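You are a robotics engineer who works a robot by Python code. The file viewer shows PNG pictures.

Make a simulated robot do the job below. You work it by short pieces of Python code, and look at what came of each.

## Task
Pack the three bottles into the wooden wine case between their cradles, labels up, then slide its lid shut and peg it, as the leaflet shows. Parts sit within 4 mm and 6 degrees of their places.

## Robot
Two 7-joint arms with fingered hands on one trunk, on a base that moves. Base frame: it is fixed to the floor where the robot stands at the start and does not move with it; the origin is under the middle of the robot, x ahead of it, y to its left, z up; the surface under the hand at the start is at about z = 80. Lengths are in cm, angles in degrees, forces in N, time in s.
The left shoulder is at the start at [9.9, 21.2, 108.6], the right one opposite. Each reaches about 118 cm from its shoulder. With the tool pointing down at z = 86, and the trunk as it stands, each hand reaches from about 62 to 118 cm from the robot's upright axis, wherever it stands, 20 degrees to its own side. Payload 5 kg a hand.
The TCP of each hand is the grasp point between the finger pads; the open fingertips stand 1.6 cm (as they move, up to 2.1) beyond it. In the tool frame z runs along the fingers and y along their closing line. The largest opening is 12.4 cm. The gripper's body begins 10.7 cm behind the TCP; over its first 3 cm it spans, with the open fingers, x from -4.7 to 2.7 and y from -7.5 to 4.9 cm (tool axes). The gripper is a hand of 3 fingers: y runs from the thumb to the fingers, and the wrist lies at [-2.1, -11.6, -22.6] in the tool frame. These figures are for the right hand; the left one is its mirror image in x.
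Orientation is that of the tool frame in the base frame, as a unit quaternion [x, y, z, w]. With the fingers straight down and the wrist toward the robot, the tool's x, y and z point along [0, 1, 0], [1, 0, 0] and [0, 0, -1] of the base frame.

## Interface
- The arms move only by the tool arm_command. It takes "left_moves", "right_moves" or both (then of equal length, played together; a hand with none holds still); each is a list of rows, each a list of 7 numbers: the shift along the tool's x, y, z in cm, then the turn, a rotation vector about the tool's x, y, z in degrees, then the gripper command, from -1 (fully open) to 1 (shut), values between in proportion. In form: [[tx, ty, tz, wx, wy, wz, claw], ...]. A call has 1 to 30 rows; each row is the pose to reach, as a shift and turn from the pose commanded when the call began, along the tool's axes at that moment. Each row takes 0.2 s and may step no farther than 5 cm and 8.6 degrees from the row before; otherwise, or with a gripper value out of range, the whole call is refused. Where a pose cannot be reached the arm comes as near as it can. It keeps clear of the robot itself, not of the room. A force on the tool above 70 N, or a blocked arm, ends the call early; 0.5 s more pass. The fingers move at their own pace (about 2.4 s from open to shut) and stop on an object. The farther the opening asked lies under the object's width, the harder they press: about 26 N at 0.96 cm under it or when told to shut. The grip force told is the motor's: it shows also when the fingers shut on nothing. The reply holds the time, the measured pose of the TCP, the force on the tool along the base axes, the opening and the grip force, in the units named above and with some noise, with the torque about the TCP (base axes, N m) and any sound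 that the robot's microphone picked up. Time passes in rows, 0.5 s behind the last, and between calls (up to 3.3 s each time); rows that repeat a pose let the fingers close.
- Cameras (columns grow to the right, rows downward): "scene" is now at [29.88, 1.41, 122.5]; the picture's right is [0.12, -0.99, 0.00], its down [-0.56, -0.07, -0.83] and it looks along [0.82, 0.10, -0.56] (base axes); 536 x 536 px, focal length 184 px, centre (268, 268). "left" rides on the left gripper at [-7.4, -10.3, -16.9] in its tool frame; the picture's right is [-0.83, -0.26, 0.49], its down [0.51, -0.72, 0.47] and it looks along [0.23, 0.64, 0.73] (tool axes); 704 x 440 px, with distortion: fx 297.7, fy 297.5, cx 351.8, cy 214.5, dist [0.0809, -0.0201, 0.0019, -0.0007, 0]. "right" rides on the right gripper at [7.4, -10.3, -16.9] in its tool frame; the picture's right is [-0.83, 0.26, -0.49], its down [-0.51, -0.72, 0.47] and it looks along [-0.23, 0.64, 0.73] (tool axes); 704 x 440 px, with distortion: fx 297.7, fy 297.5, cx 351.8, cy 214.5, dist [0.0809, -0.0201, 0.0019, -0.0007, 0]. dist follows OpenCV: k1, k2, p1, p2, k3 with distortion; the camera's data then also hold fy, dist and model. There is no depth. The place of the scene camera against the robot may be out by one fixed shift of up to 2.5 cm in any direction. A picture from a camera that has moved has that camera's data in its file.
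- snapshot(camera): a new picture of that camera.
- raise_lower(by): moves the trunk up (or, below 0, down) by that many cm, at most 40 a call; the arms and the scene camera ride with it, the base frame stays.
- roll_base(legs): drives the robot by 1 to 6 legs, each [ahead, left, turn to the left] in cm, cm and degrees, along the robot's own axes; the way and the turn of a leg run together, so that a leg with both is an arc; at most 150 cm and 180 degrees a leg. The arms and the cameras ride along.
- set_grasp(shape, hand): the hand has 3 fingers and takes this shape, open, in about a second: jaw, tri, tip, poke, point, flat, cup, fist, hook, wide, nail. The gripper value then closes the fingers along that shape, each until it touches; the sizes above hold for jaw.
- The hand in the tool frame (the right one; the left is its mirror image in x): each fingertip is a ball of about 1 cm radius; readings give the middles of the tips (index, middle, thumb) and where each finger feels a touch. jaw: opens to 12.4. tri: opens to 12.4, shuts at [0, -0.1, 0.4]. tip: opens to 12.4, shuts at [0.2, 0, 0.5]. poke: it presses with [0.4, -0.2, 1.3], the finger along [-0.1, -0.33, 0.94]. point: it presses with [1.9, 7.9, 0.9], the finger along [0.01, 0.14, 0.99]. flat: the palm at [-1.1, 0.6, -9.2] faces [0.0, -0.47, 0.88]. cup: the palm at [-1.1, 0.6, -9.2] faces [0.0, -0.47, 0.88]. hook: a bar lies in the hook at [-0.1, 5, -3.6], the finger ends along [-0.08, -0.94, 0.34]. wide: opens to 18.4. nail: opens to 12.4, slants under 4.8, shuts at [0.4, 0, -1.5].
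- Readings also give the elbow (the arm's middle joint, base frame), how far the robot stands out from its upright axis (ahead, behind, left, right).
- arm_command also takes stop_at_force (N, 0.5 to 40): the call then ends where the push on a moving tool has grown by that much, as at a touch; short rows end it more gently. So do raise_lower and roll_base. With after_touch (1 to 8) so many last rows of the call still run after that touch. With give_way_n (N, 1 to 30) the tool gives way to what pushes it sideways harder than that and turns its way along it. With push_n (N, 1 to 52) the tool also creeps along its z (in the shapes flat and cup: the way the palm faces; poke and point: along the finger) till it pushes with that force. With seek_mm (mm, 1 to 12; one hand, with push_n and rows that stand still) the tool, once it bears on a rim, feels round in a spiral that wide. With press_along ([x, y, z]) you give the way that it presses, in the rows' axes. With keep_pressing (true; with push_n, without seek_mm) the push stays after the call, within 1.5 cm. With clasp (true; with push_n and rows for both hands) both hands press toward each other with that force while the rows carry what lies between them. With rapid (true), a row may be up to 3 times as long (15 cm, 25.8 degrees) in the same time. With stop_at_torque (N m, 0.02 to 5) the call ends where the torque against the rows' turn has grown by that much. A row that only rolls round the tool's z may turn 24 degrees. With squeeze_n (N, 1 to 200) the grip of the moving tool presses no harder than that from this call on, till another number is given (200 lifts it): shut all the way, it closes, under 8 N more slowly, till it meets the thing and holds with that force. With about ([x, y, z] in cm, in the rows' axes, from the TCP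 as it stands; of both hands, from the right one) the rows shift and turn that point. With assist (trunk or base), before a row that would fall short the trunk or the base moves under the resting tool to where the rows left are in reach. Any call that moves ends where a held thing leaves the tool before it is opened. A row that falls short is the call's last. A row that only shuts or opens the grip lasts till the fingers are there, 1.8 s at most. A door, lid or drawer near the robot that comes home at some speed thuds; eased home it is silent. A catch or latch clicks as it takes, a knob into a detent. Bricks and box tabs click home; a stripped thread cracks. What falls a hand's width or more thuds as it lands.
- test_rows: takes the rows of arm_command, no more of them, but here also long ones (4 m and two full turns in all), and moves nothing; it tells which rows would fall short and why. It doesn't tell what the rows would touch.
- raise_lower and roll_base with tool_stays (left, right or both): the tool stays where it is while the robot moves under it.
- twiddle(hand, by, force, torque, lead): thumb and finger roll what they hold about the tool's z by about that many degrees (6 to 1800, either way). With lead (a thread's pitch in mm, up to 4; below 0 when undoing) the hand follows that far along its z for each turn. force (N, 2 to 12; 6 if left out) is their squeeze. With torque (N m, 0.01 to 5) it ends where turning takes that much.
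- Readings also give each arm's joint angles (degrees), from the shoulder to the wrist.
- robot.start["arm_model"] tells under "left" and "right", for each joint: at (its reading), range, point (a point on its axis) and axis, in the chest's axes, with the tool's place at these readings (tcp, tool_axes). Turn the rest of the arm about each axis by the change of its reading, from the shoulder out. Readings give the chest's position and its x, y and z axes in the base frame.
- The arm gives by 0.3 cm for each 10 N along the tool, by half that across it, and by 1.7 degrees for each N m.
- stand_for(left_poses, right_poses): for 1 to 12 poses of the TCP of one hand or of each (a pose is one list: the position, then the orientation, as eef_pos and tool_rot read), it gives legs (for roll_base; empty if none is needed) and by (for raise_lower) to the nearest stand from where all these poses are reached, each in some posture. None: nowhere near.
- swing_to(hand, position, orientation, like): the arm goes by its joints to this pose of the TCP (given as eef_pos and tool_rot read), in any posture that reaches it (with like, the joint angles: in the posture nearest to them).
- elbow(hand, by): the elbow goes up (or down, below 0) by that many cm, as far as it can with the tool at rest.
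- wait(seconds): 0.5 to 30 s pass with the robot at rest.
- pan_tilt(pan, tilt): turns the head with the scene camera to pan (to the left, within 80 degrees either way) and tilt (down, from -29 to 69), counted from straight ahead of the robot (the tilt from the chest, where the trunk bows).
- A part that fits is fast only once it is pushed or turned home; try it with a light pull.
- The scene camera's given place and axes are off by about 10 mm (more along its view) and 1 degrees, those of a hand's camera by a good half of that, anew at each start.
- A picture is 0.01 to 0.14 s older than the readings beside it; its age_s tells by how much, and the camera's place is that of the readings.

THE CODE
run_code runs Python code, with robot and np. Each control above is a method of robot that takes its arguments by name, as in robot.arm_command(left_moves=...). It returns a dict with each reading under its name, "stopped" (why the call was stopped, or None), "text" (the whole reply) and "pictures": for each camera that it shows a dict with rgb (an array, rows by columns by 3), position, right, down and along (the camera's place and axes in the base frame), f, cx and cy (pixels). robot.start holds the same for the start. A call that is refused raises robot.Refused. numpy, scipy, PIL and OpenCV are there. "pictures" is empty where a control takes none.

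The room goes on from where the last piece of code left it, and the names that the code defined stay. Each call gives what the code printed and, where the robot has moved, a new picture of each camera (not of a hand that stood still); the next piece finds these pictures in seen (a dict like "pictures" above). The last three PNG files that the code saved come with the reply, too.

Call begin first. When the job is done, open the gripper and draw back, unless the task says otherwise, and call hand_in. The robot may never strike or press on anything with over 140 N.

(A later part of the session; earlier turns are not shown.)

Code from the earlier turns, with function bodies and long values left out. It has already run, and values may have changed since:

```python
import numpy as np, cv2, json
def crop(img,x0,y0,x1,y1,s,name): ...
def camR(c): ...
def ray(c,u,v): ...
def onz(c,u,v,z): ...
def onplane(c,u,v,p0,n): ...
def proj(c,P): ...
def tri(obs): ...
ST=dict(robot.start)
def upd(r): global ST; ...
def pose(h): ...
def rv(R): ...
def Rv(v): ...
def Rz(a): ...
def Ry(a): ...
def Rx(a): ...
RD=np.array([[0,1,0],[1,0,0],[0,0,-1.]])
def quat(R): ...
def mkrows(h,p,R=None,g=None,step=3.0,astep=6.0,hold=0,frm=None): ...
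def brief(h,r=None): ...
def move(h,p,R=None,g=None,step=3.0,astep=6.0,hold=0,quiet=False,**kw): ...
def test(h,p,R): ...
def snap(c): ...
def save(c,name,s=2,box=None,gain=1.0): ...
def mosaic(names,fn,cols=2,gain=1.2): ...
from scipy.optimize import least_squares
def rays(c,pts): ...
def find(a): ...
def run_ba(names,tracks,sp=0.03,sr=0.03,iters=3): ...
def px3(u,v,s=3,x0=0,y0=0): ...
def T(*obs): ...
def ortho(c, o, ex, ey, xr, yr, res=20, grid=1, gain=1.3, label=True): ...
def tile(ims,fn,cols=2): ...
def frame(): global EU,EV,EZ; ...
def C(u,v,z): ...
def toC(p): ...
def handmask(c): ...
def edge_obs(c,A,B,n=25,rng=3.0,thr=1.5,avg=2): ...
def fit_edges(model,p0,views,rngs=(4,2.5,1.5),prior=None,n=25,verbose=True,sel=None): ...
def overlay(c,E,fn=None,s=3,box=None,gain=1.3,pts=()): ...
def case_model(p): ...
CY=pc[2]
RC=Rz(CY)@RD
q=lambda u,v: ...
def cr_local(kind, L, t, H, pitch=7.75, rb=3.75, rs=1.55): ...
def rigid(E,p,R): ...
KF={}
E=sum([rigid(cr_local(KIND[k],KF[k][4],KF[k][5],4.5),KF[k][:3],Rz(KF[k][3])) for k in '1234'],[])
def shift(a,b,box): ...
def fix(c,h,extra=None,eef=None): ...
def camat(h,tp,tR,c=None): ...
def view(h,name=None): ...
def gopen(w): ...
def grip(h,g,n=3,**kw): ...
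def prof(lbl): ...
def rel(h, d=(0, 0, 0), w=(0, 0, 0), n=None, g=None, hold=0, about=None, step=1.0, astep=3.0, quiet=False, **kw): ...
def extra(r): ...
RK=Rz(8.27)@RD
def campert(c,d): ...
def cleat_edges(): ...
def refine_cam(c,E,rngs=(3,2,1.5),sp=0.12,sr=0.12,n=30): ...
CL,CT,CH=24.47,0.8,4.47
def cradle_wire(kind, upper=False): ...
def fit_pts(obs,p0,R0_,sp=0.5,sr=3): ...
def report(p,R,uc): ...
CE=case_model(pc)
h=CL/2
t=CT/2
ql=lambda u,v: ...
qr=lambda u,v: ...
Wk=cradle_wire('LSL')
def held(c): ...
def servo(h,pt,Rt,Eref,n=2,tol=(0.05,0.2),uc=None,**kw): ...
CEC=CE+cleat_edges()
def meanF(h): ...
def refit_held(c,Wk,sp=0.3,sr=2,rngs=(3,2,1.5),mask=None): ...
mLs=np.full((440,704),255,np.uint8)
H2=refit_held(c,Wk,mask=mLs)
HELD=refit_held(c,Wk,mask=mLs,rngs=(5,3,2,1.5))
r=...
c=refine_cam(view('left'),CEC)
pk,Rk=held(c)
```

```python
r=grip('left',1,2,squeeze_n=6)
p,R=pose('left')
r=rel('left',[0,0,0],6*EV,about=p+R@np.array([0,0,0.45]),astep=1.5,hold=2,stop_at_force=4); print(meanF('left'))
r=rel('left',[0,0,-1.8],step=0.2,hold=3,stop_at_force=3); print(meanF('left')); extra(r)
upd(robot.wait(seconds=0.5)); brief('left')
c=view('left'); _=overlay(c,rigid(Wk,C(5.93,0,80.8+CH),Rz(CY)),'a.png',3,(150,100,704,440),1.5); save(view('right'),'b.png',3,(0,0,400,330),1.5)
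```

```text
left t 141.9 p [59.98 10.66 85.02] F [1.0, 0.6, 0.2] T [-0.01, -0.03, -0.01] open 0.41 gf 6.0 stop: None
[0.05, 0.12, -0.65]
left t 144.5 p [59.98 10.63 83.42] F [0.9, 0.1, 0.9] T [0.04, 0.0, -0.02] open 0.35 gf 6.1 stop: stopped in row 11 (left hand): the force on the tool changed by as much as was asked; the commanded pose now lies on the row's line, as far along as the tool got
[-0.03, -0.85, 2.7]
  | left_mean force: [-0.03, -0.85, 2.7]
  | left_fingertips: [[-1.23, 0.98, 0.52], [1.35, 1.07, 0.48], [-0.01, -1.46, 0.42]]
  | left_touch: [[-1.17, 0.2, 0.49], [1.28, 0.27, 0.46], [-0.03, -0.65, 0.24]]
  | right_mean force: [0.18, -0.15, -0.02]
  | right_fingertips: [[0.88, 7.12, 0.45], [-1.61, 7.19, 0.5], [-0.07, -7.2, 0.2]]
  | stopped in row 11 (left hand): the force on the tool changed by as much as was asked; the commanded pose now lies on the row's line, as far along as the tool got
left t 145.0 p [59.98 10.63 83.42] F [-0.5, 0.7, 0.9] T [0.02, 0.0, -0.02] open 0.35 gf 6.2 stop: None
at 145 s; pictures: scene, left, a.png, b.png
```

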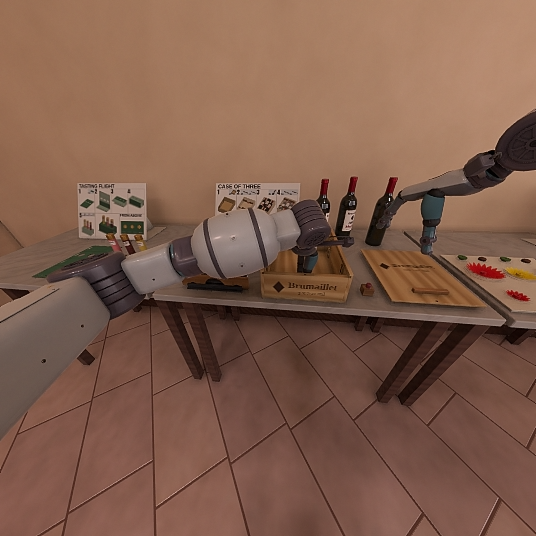

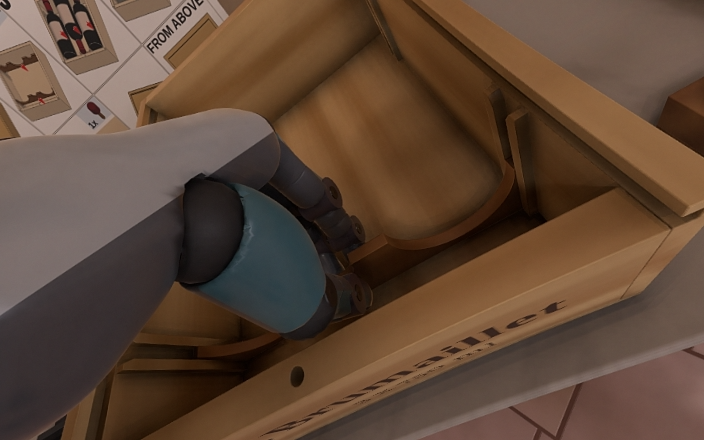

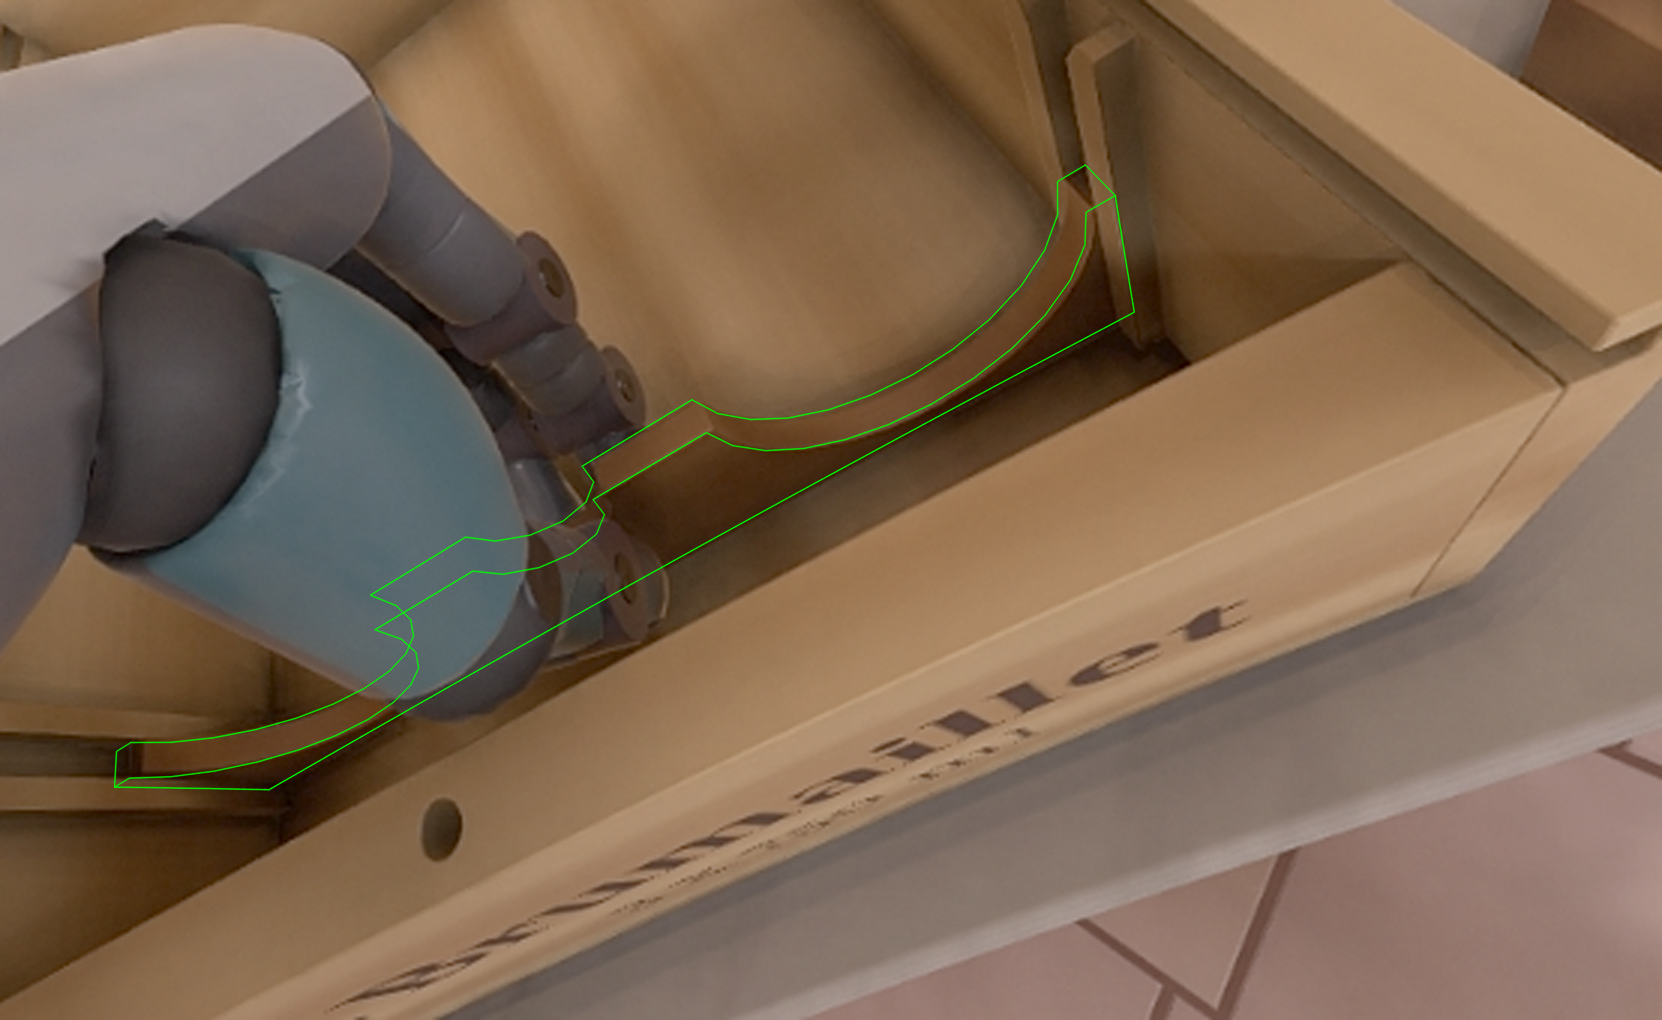

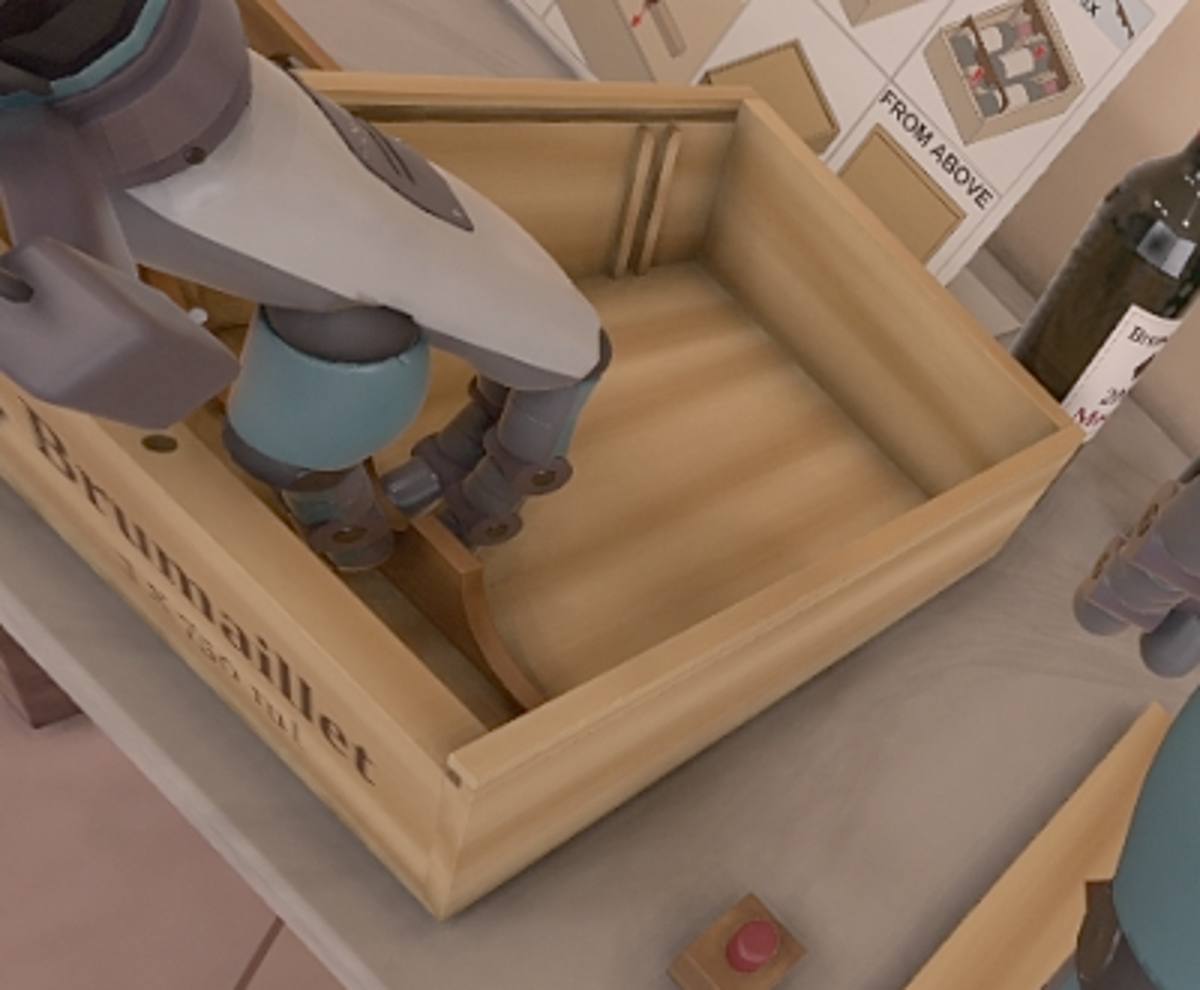

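```python
grip('left',gopen(1.4),3)
r=rel('left',[0,0,3],step=0.5,stop_at_force=4)
r=rel('left',[0,0,11],step=2.5)
c=view('left','Lf0'); overlay(c,rigid(Wk,C(5.93,0,80.8+CH),Rz(CY)),'b.png',3,(150,100,704,440),1.5)
k3=KF['3']; g3=k3[:3]+Rz(8.26)@np.array([-0.15,5.1,0])
move('left',g3+[0,0,13],RK,g=gopen(1.7))
r=move('left',g3+[0,0,2.6],RK,hold=3); extra(r)
c=view('left','Lf1')
_=overlay(c,E,'a.png',3.5,(330,40,704,440),1.5,pts=[c['tp']+c['tR']@np.array(t) for t in ST['left_fingertips']])
```

```text
left t 148.2 p [59.99 10.79 86.45] F [0.3, -0.3, -1.1] T [-0.01, 0.01, 0.0] open 1.25 gf 0.0 stop: None
left t 149.8 p [60.08 10.73 97.39] F [-0.2, 0.1, 0.2] T [0.03, -0.01, 0.01] open 1.25 gf 0.1 stop: None
left t 152.9 p [61.36 47.18 97.89] F [-0.1, 0.3, -0.2] T [0.01, 0.0, -0.02] open 1.44 gf 0.0 stop: None
   err [ 0.02 -0.02  0.01] [-0.32 -0.02 -0.08]
left t 154.4 p [61.24 47.12 87.43] F [-0.5, -0.5, -0.6] T [0.01, 0.01, -0.05] open 1.45 gf 0.1 stop: None
   err [-0.1  -0.08 -0.05] [0.16 0.01 0.01]
  | left_mean force: [0.09, -0.05, -0.24]
  | left_fingertips: [[-1.22, 1.79, 0.53], [1.25, 1.81, 0.55], [0.02, -1.91, 0.38]]
  | right_mean force: [0.14, 0.11, 0.06]
  | right_fingertips: [[0.88, 7.12, 0.45], [-1.61, 7.19, 0.5], [-0.07, -7.2, 0.2]]
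at 154 s; pictures: scene, left, b.png, a.png
```

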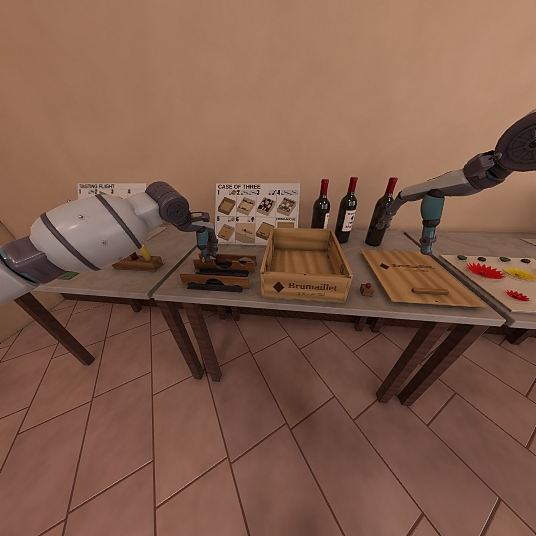

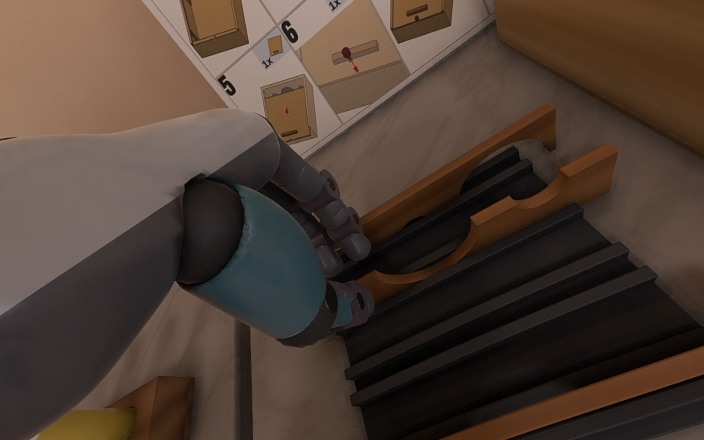

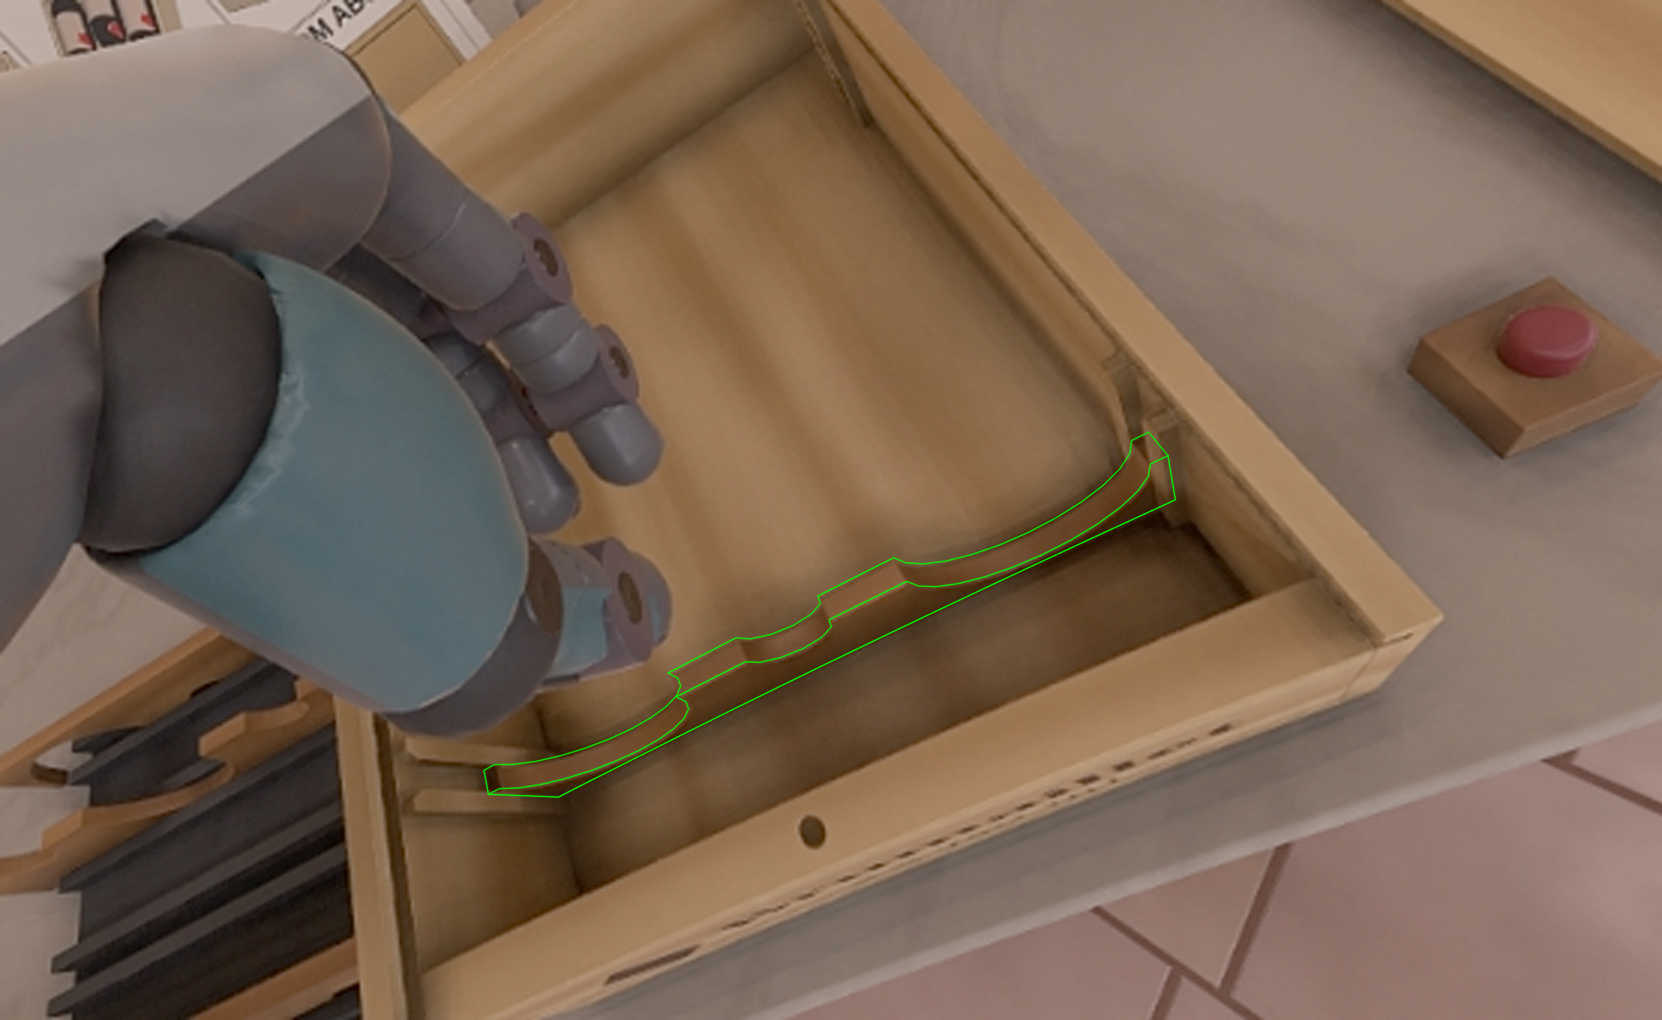

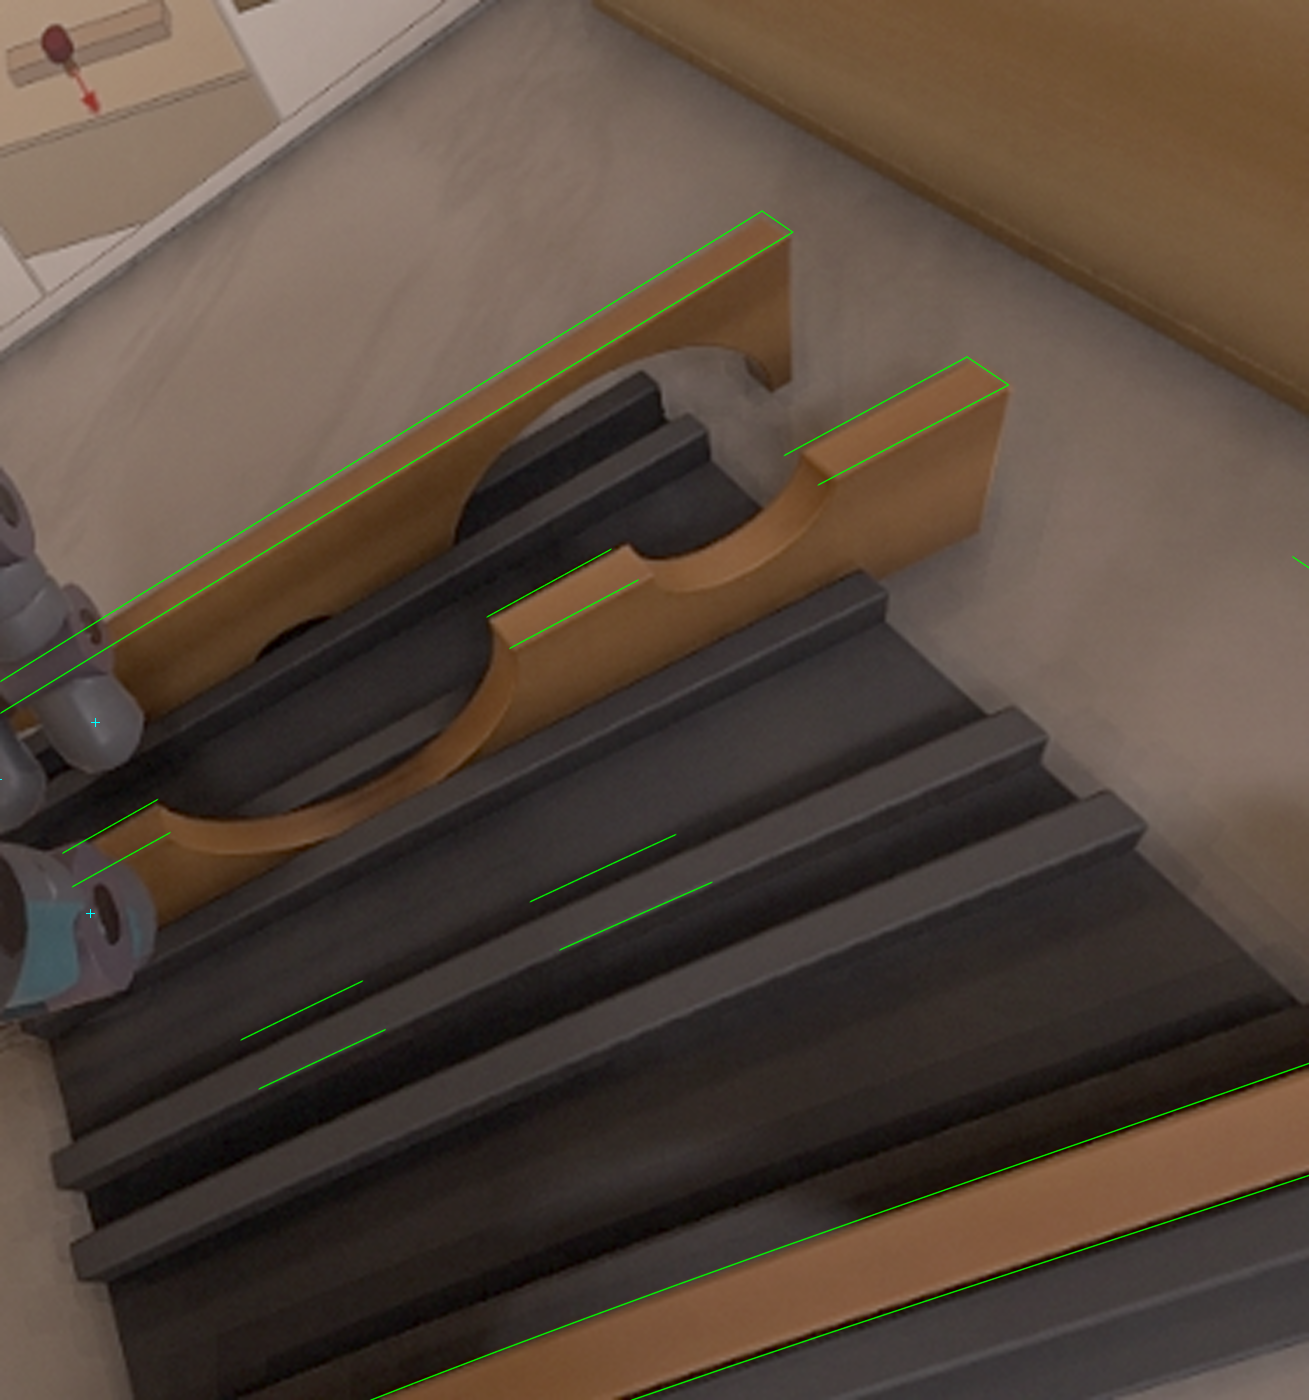

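```python
r=move('left',g3+[0,0,-0.5]+0.1*EV+0.05*EU,RK,step=0.4,hold=3,stop_at_force=3); extra(r)
if not r['stopped']:
    r=grip('left',1,4,squeeze_n=15); brief('left',r); extra(r)
c=view('left','Lf2'); save(c,'a.png',3,(230,40,704,440),1.5)
```

```text
left t 156.8 p [61.48 47.39 84.38] F [-0.3, -0.6, -0.1] T [0.03, 0.0, 0.01] open 1.45 gf 0.0 stop: None
   err [0.1  0.08 0.  ] [0.16 0.01 0.01]
  | left_mean force: [-0.21, -0.24, -0.44]
  | left_fingertips: [[-1.22, 1.79, 0.53], [1.25, 1.81, 0.55], [0.02, -1.91, 0.38]]
  | right_mean force: [-0.17, 0.17, -0.07]
  | right_fingertips: [[0.88, 7.12, 0.45], [-1.61, 7.19, 0.5], [-0.07, -7.2, 0.2]]
left t 158.4 p [61.5  47.39 84.37] F [0.2, 0.2, -0.8] T [-0.03, -0.01, -0.02] open 0.24 gf 15.3 stop: None
  | left_mean force: [0.16, 0.04, 0.21]
  | left_fingertips: [[-1.22, 1.2, 0.41], [1.21, 1.18, 0.45], [-0.01, -1.01, 0.31]]
  | left_touch: [[-1.2, 0.44, 0.43], [1.23, 0.37, 0.41], [-0.04, -0.34, 0.4]]
  | right_mean force: [-0.09, -0.08, -0.24]
  | right_fingertips: [[0.88, 7.12, 0.45], [-1.61, 7.19, 0.5], [-0.07, -7.2, 0.2]]
at 158 s; pictures: scene, left, a.png
```

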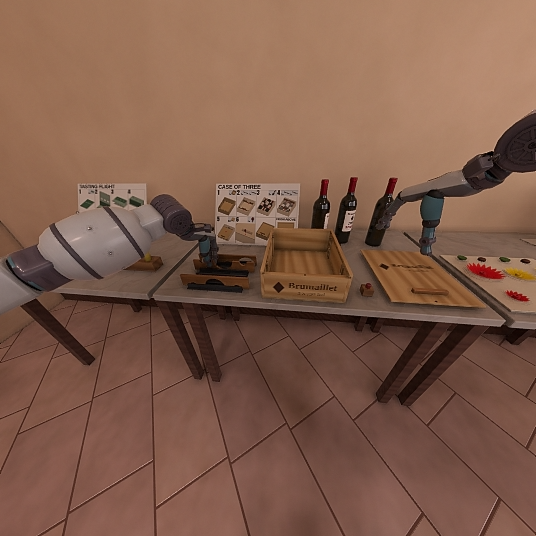

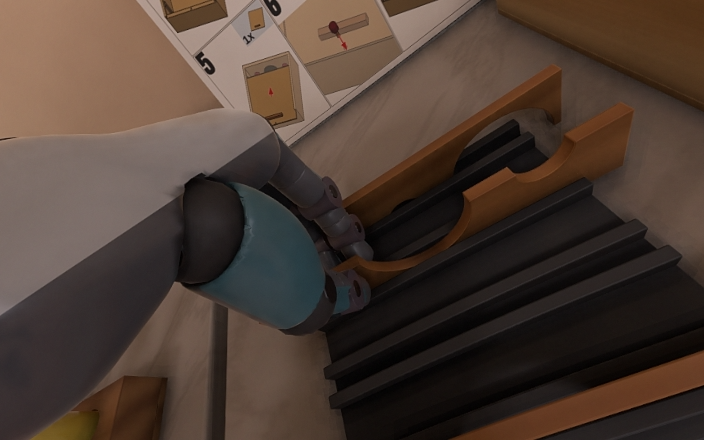

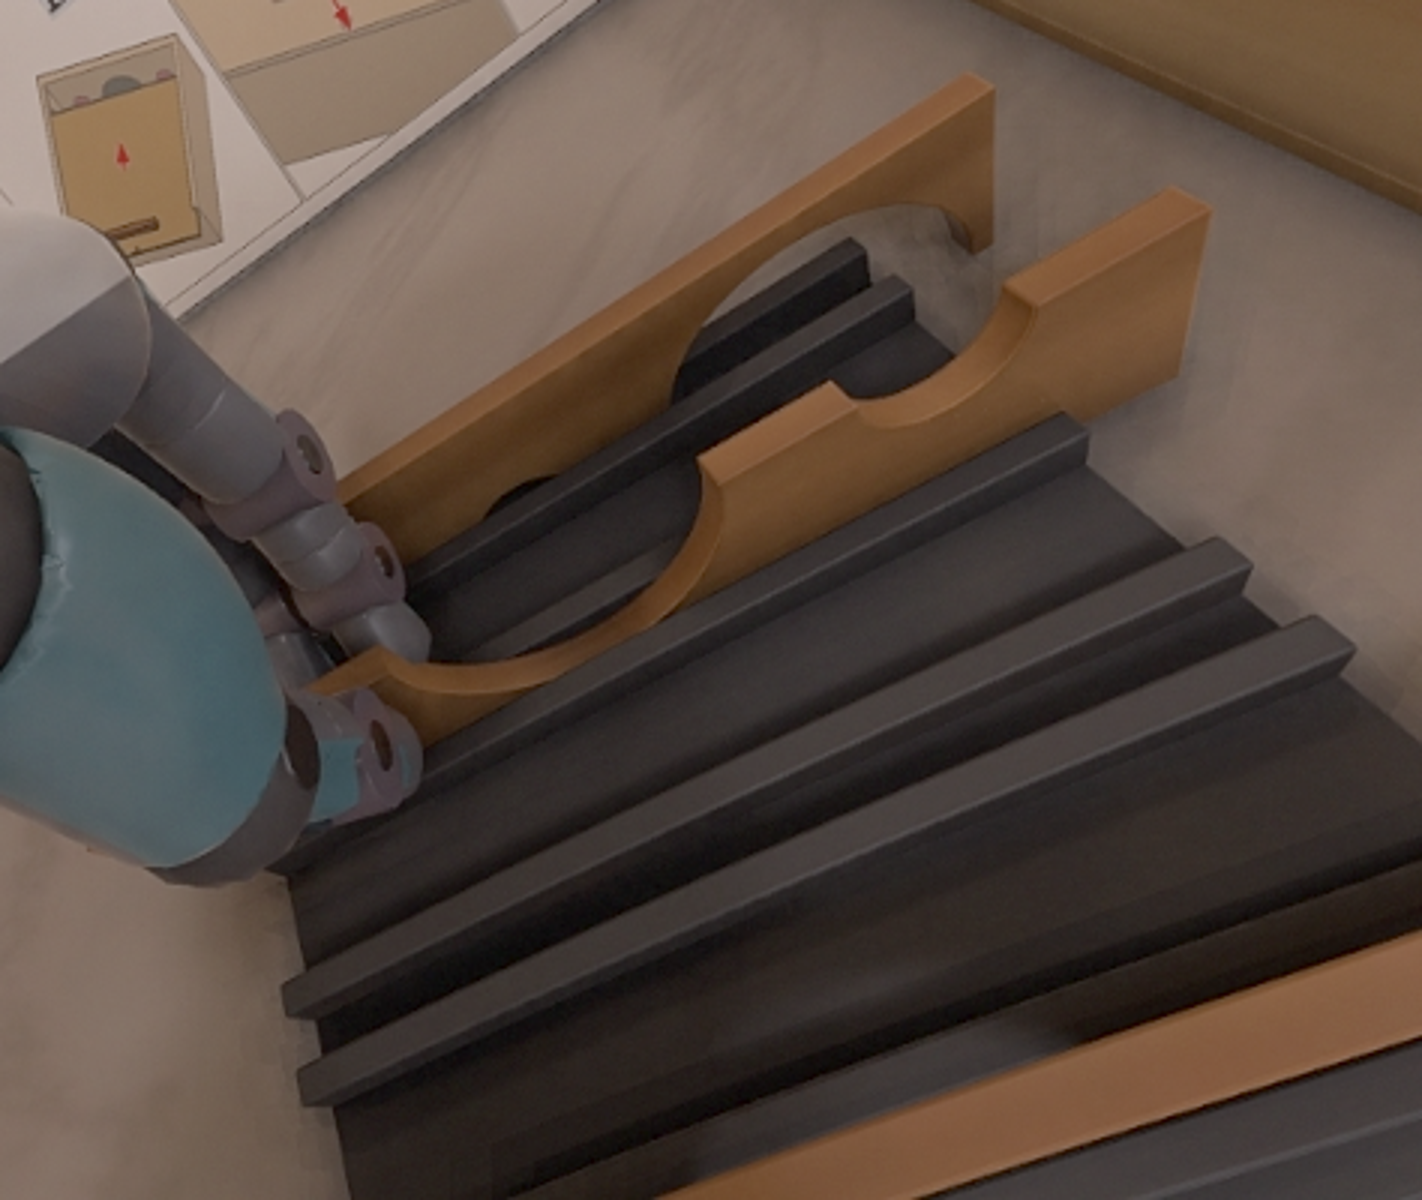

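```python
r=rel('left',[0,0,2.5],step=0.5,stop_at_force=5)
if not r['stopped']:
    r=rel('left',[0,0,12],step=2); extra(r)
    print(test('left',C(26.8,5.2,86),RC))
    move('left',C(16,5.2,99),RC,step=2)
    r=move('left',C(26.8,5.2,96.5),RC,step=2,hold=3); extra(r)
    cl=view('left','Lf3'); cr=view('right','Rf3')
    save(cl,'a.png',3,(150,30,704,440),1.5); save(cr,'b.png',4,(100,0,420,230),1.5)
```

```text
left t 159.8 p [61.52 47.46 86.85] F [-0.3, -0.3, -0.9] T [0.02, 0.0, 0.0] open 0.24 gf 14.8 stop: None
left t 161.6 p [61.41 47.43 98.97] F [0.4, -0.2, -1.7] T [0.0, 0.01, 0.01] open 0.24 gf 15.5 stop: None
  | left_fingertips: [[-1.22, 1.2, 0.41], [1.19, 1.03, 0.54], [-0.01, -1.01, 0.31]]
  | left_touch: [[-1.2, 0.49, 0.49], [1.13, 0.34, 0.42], [0.03, -0.42, 0.43]]
  | right_fingertips: [[0.88, 7.12, 0.45], [-1.61, 7.19, 0.5], [-0.07, -7.2, 0.2]]
every row is in reach
left fingertips at the last pose, as now bent (base frame): [[80.9, 18.2, 85.5], [80.5, 20.6, 85.5], [78.5, 19.1, 85.7]]
left t 165.3 p [68.79 17.51 98.94] F [1.3, -0.1, -0.4] T [0.06, 0.0, -0.01] open 0.24 gf 14.3 stop: None
   err [-0.04 -0.1  -0.06] [-0.09  0.07 -0.06]
left t 167.1 p [79.58 19.43 96.44] F [-0.1, -0.2, -0.5] T [-0.02, -0.03, 0.0] open 0.2 gf 15.0 stop: None
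   err [ 0.08  0.18 -0.06] [-0.07 -0.09 -0.13]
  | left_mean force: [0.84, -0.11, -0.27]
  | left_fingertips: [[-1.3, 1.05, 0.49], [1.31, 1.16, 0.47], [-0.07, -1.19, 0.43]]
  | left_touch: [[-1.3, 0.44, 0.4], [1.28, 0.41, 0.51], [-0.12, -0.45, 0.43]]
  | right_mean force: [0.17, 0.07, 0.11]
  | right_fingertips: [[0.88, 7.12, 0.45], [-1.61, 7.19, 0.5], [-0.07, -7.2, 0.2]]
at 167 s; pictures: scene, left, a.png, b.png
```

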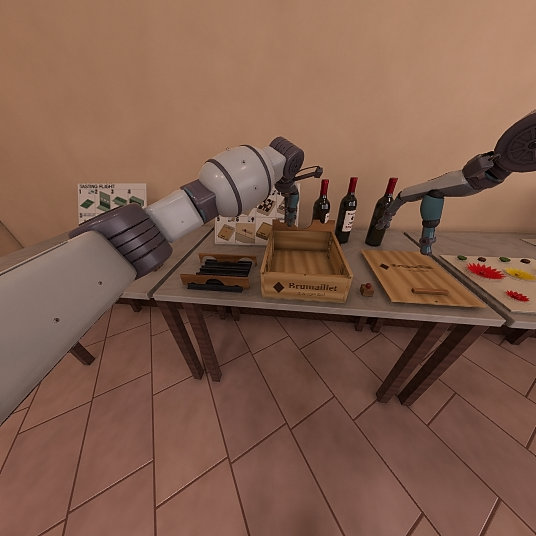

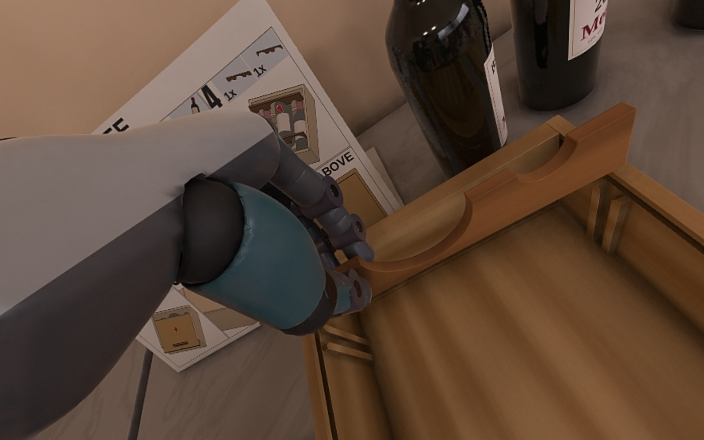

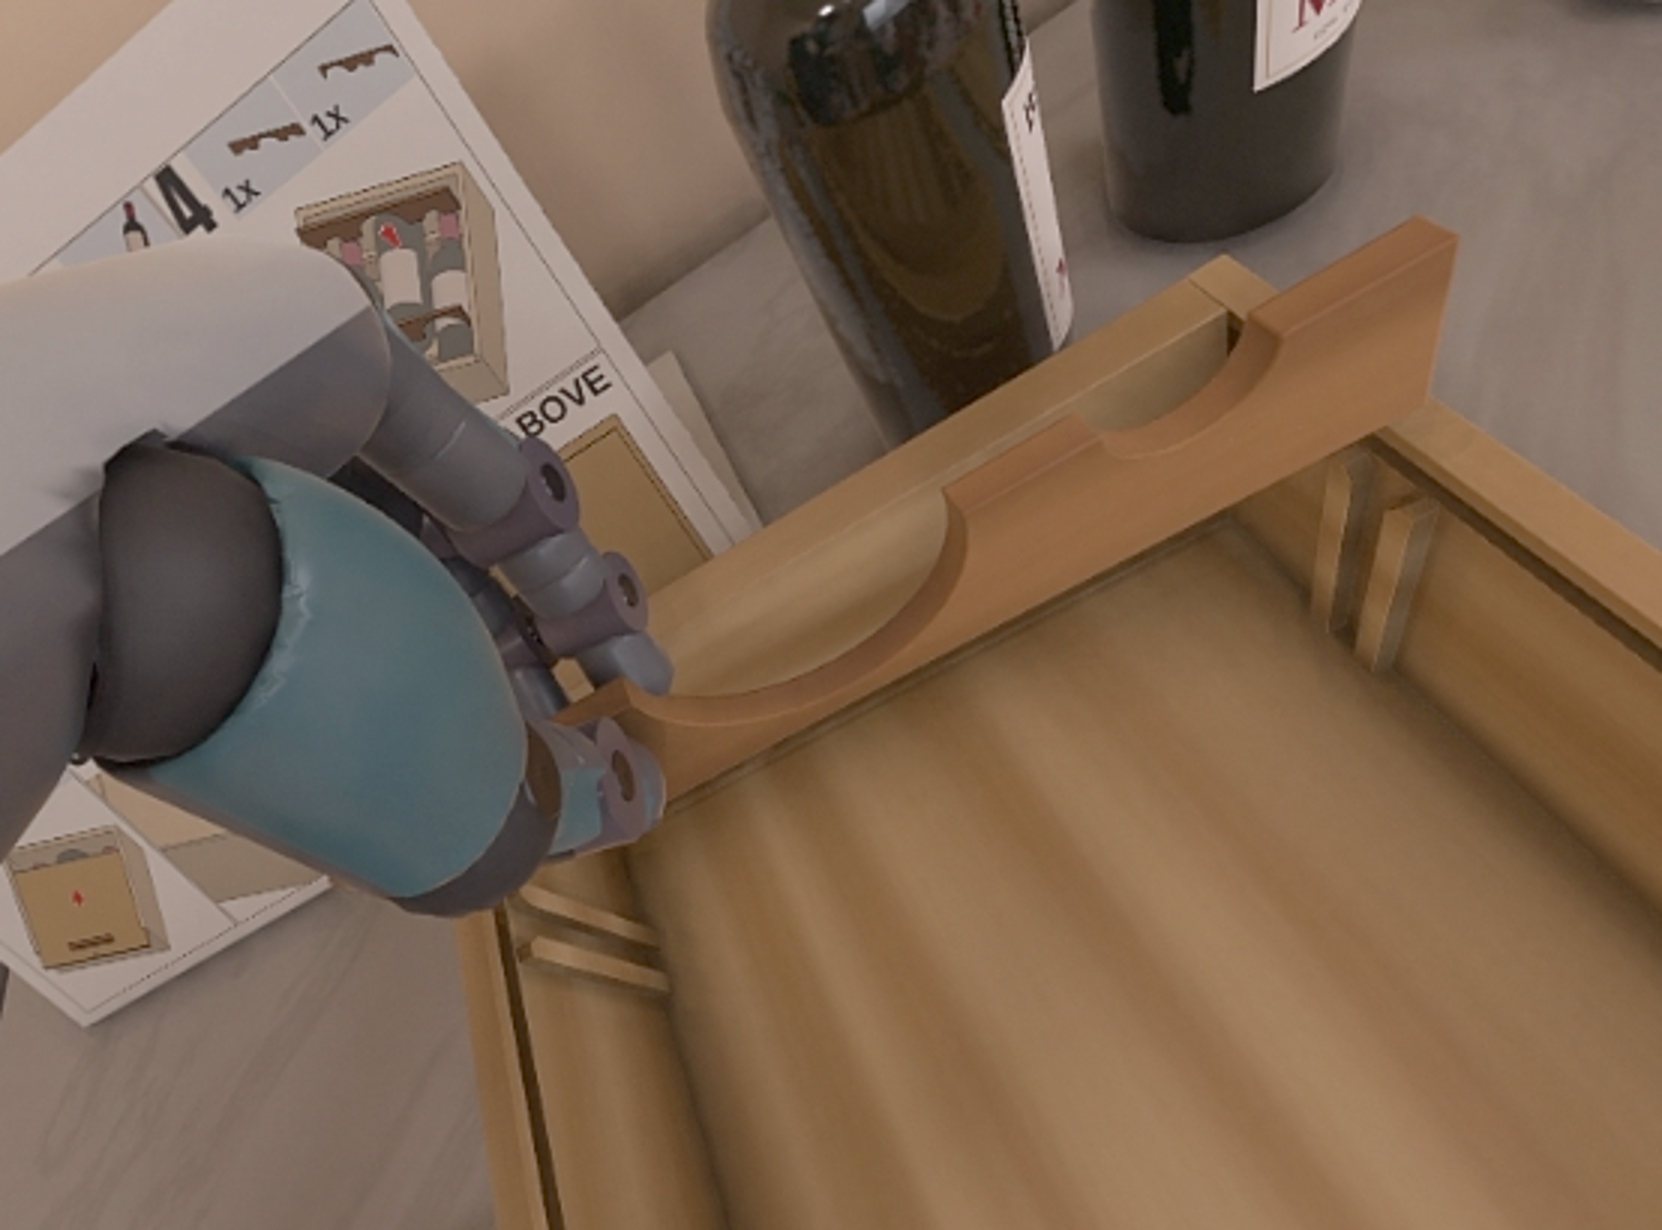

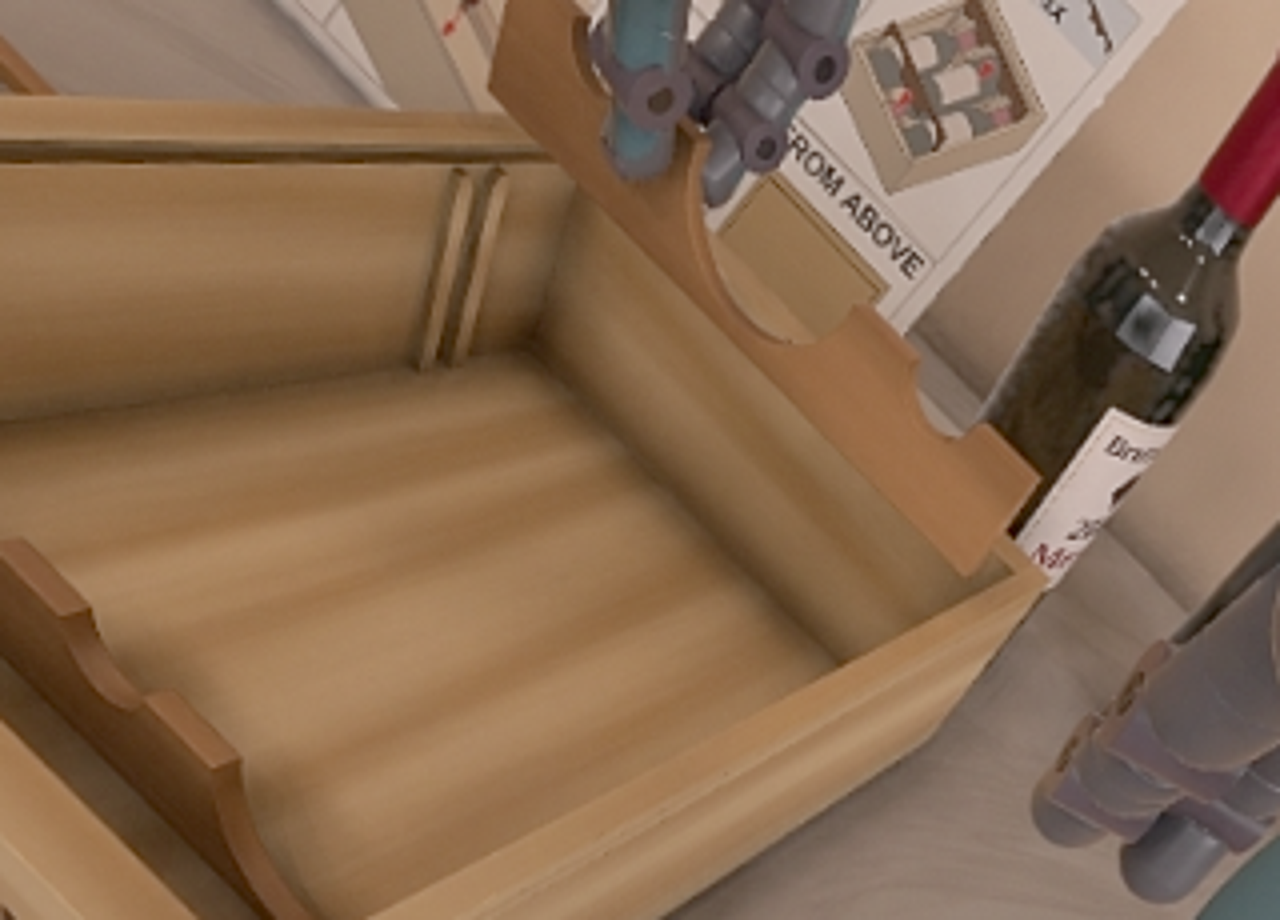

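```python
cl['mask']=mLs
cl2=refine_cam(cl,CEC); cr2=refine_cam(cr,CE+cleat_edges()[:8])
ql=lambda u,v:px3(u,v,3,150,30); qr=lambda u,v:px3(u,v,4,100,0)
obs=[(cl2,(-t,-h,0),ql(1459,236)),(cl2,(t,-h,0),ql(1420,214)),(cl2,(-t,-h,-CH),ql(1427,403)),(cl2,(t,-3.75,0),ql(944,489)),(cl2,(t,3.75,0),ql(624,678)),(cl2,(-t,-9.55,0),ql(1282,337)),
     (cr2,(-t,-h,-CH),qr(964,578)),(cr2,(t,-h,0),qr(1043,477)),(cr2,(-t,h,-CH),qr(488,89)),(cr2,(t,-3.75,0),qr(872,306))]
pk,Rk=fit_pts(obs,cl2['tp']+[0,0,.5]-5.2*EV,Rz(CY)); report(pk,Rk,26.8)
Wk=cradle_wire('SLS')
HELD=dict(p=cl2['tR'].T@(pk-cl2['tp']),R=cl2['tR'].T@Rk); print(HELD['p'],rv(HELD['R']@RD.T))
H2=refit_held(cl2,Wk,mask=mLs,sp=0.1,sr=0.5,rngs=(2,1.5)); print(H2['p'],rv(H2['R']@RD.T))
overlay(cl2,rigid(Wk,pk,Rk)+CEC,'a.png',3,(150,30,704,440),1.5); _=overlay(cr2,rigid(Wk,pk,Rk)+CE,'b.png',4,(100,0,420,230),1.5)
```

```text
cam refine [ 0.07 -0.06  0.05  0.01 -0.01  0.  ] 285 med 0.11
cam refine [-0.15 -0.06  0.07 -0.08 -0.01 -0.15] 371 med 0.15
pts resid [ 0.8  0.  -0.7 -0.1 -0.4  0.  -0.9  0.1  0.3 -0.9  0.7 -0.5 -0.1  0.  -0.7  0.7 -0.9  0.6 -1.4 -0.5]
centre [26.87  0.   97.11] rot(case axes) [-0.29  1.38  0.34]
  Lbot [-0.11 12.21 92.58]
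  Rbot [  0.03 -12.26  92.7 ]
[-5.26 -0.06 -0.64] [ 1.44 -0.2  -0.49]
held refit [ 0.01  0.04  0.03  0.07  0.11 -0.05] 117 0.26
[-5.22 -0.04 -0.66] [ 1.54 -0.11 -0.44]
at 167 s; pictures: a.png, b.png
```

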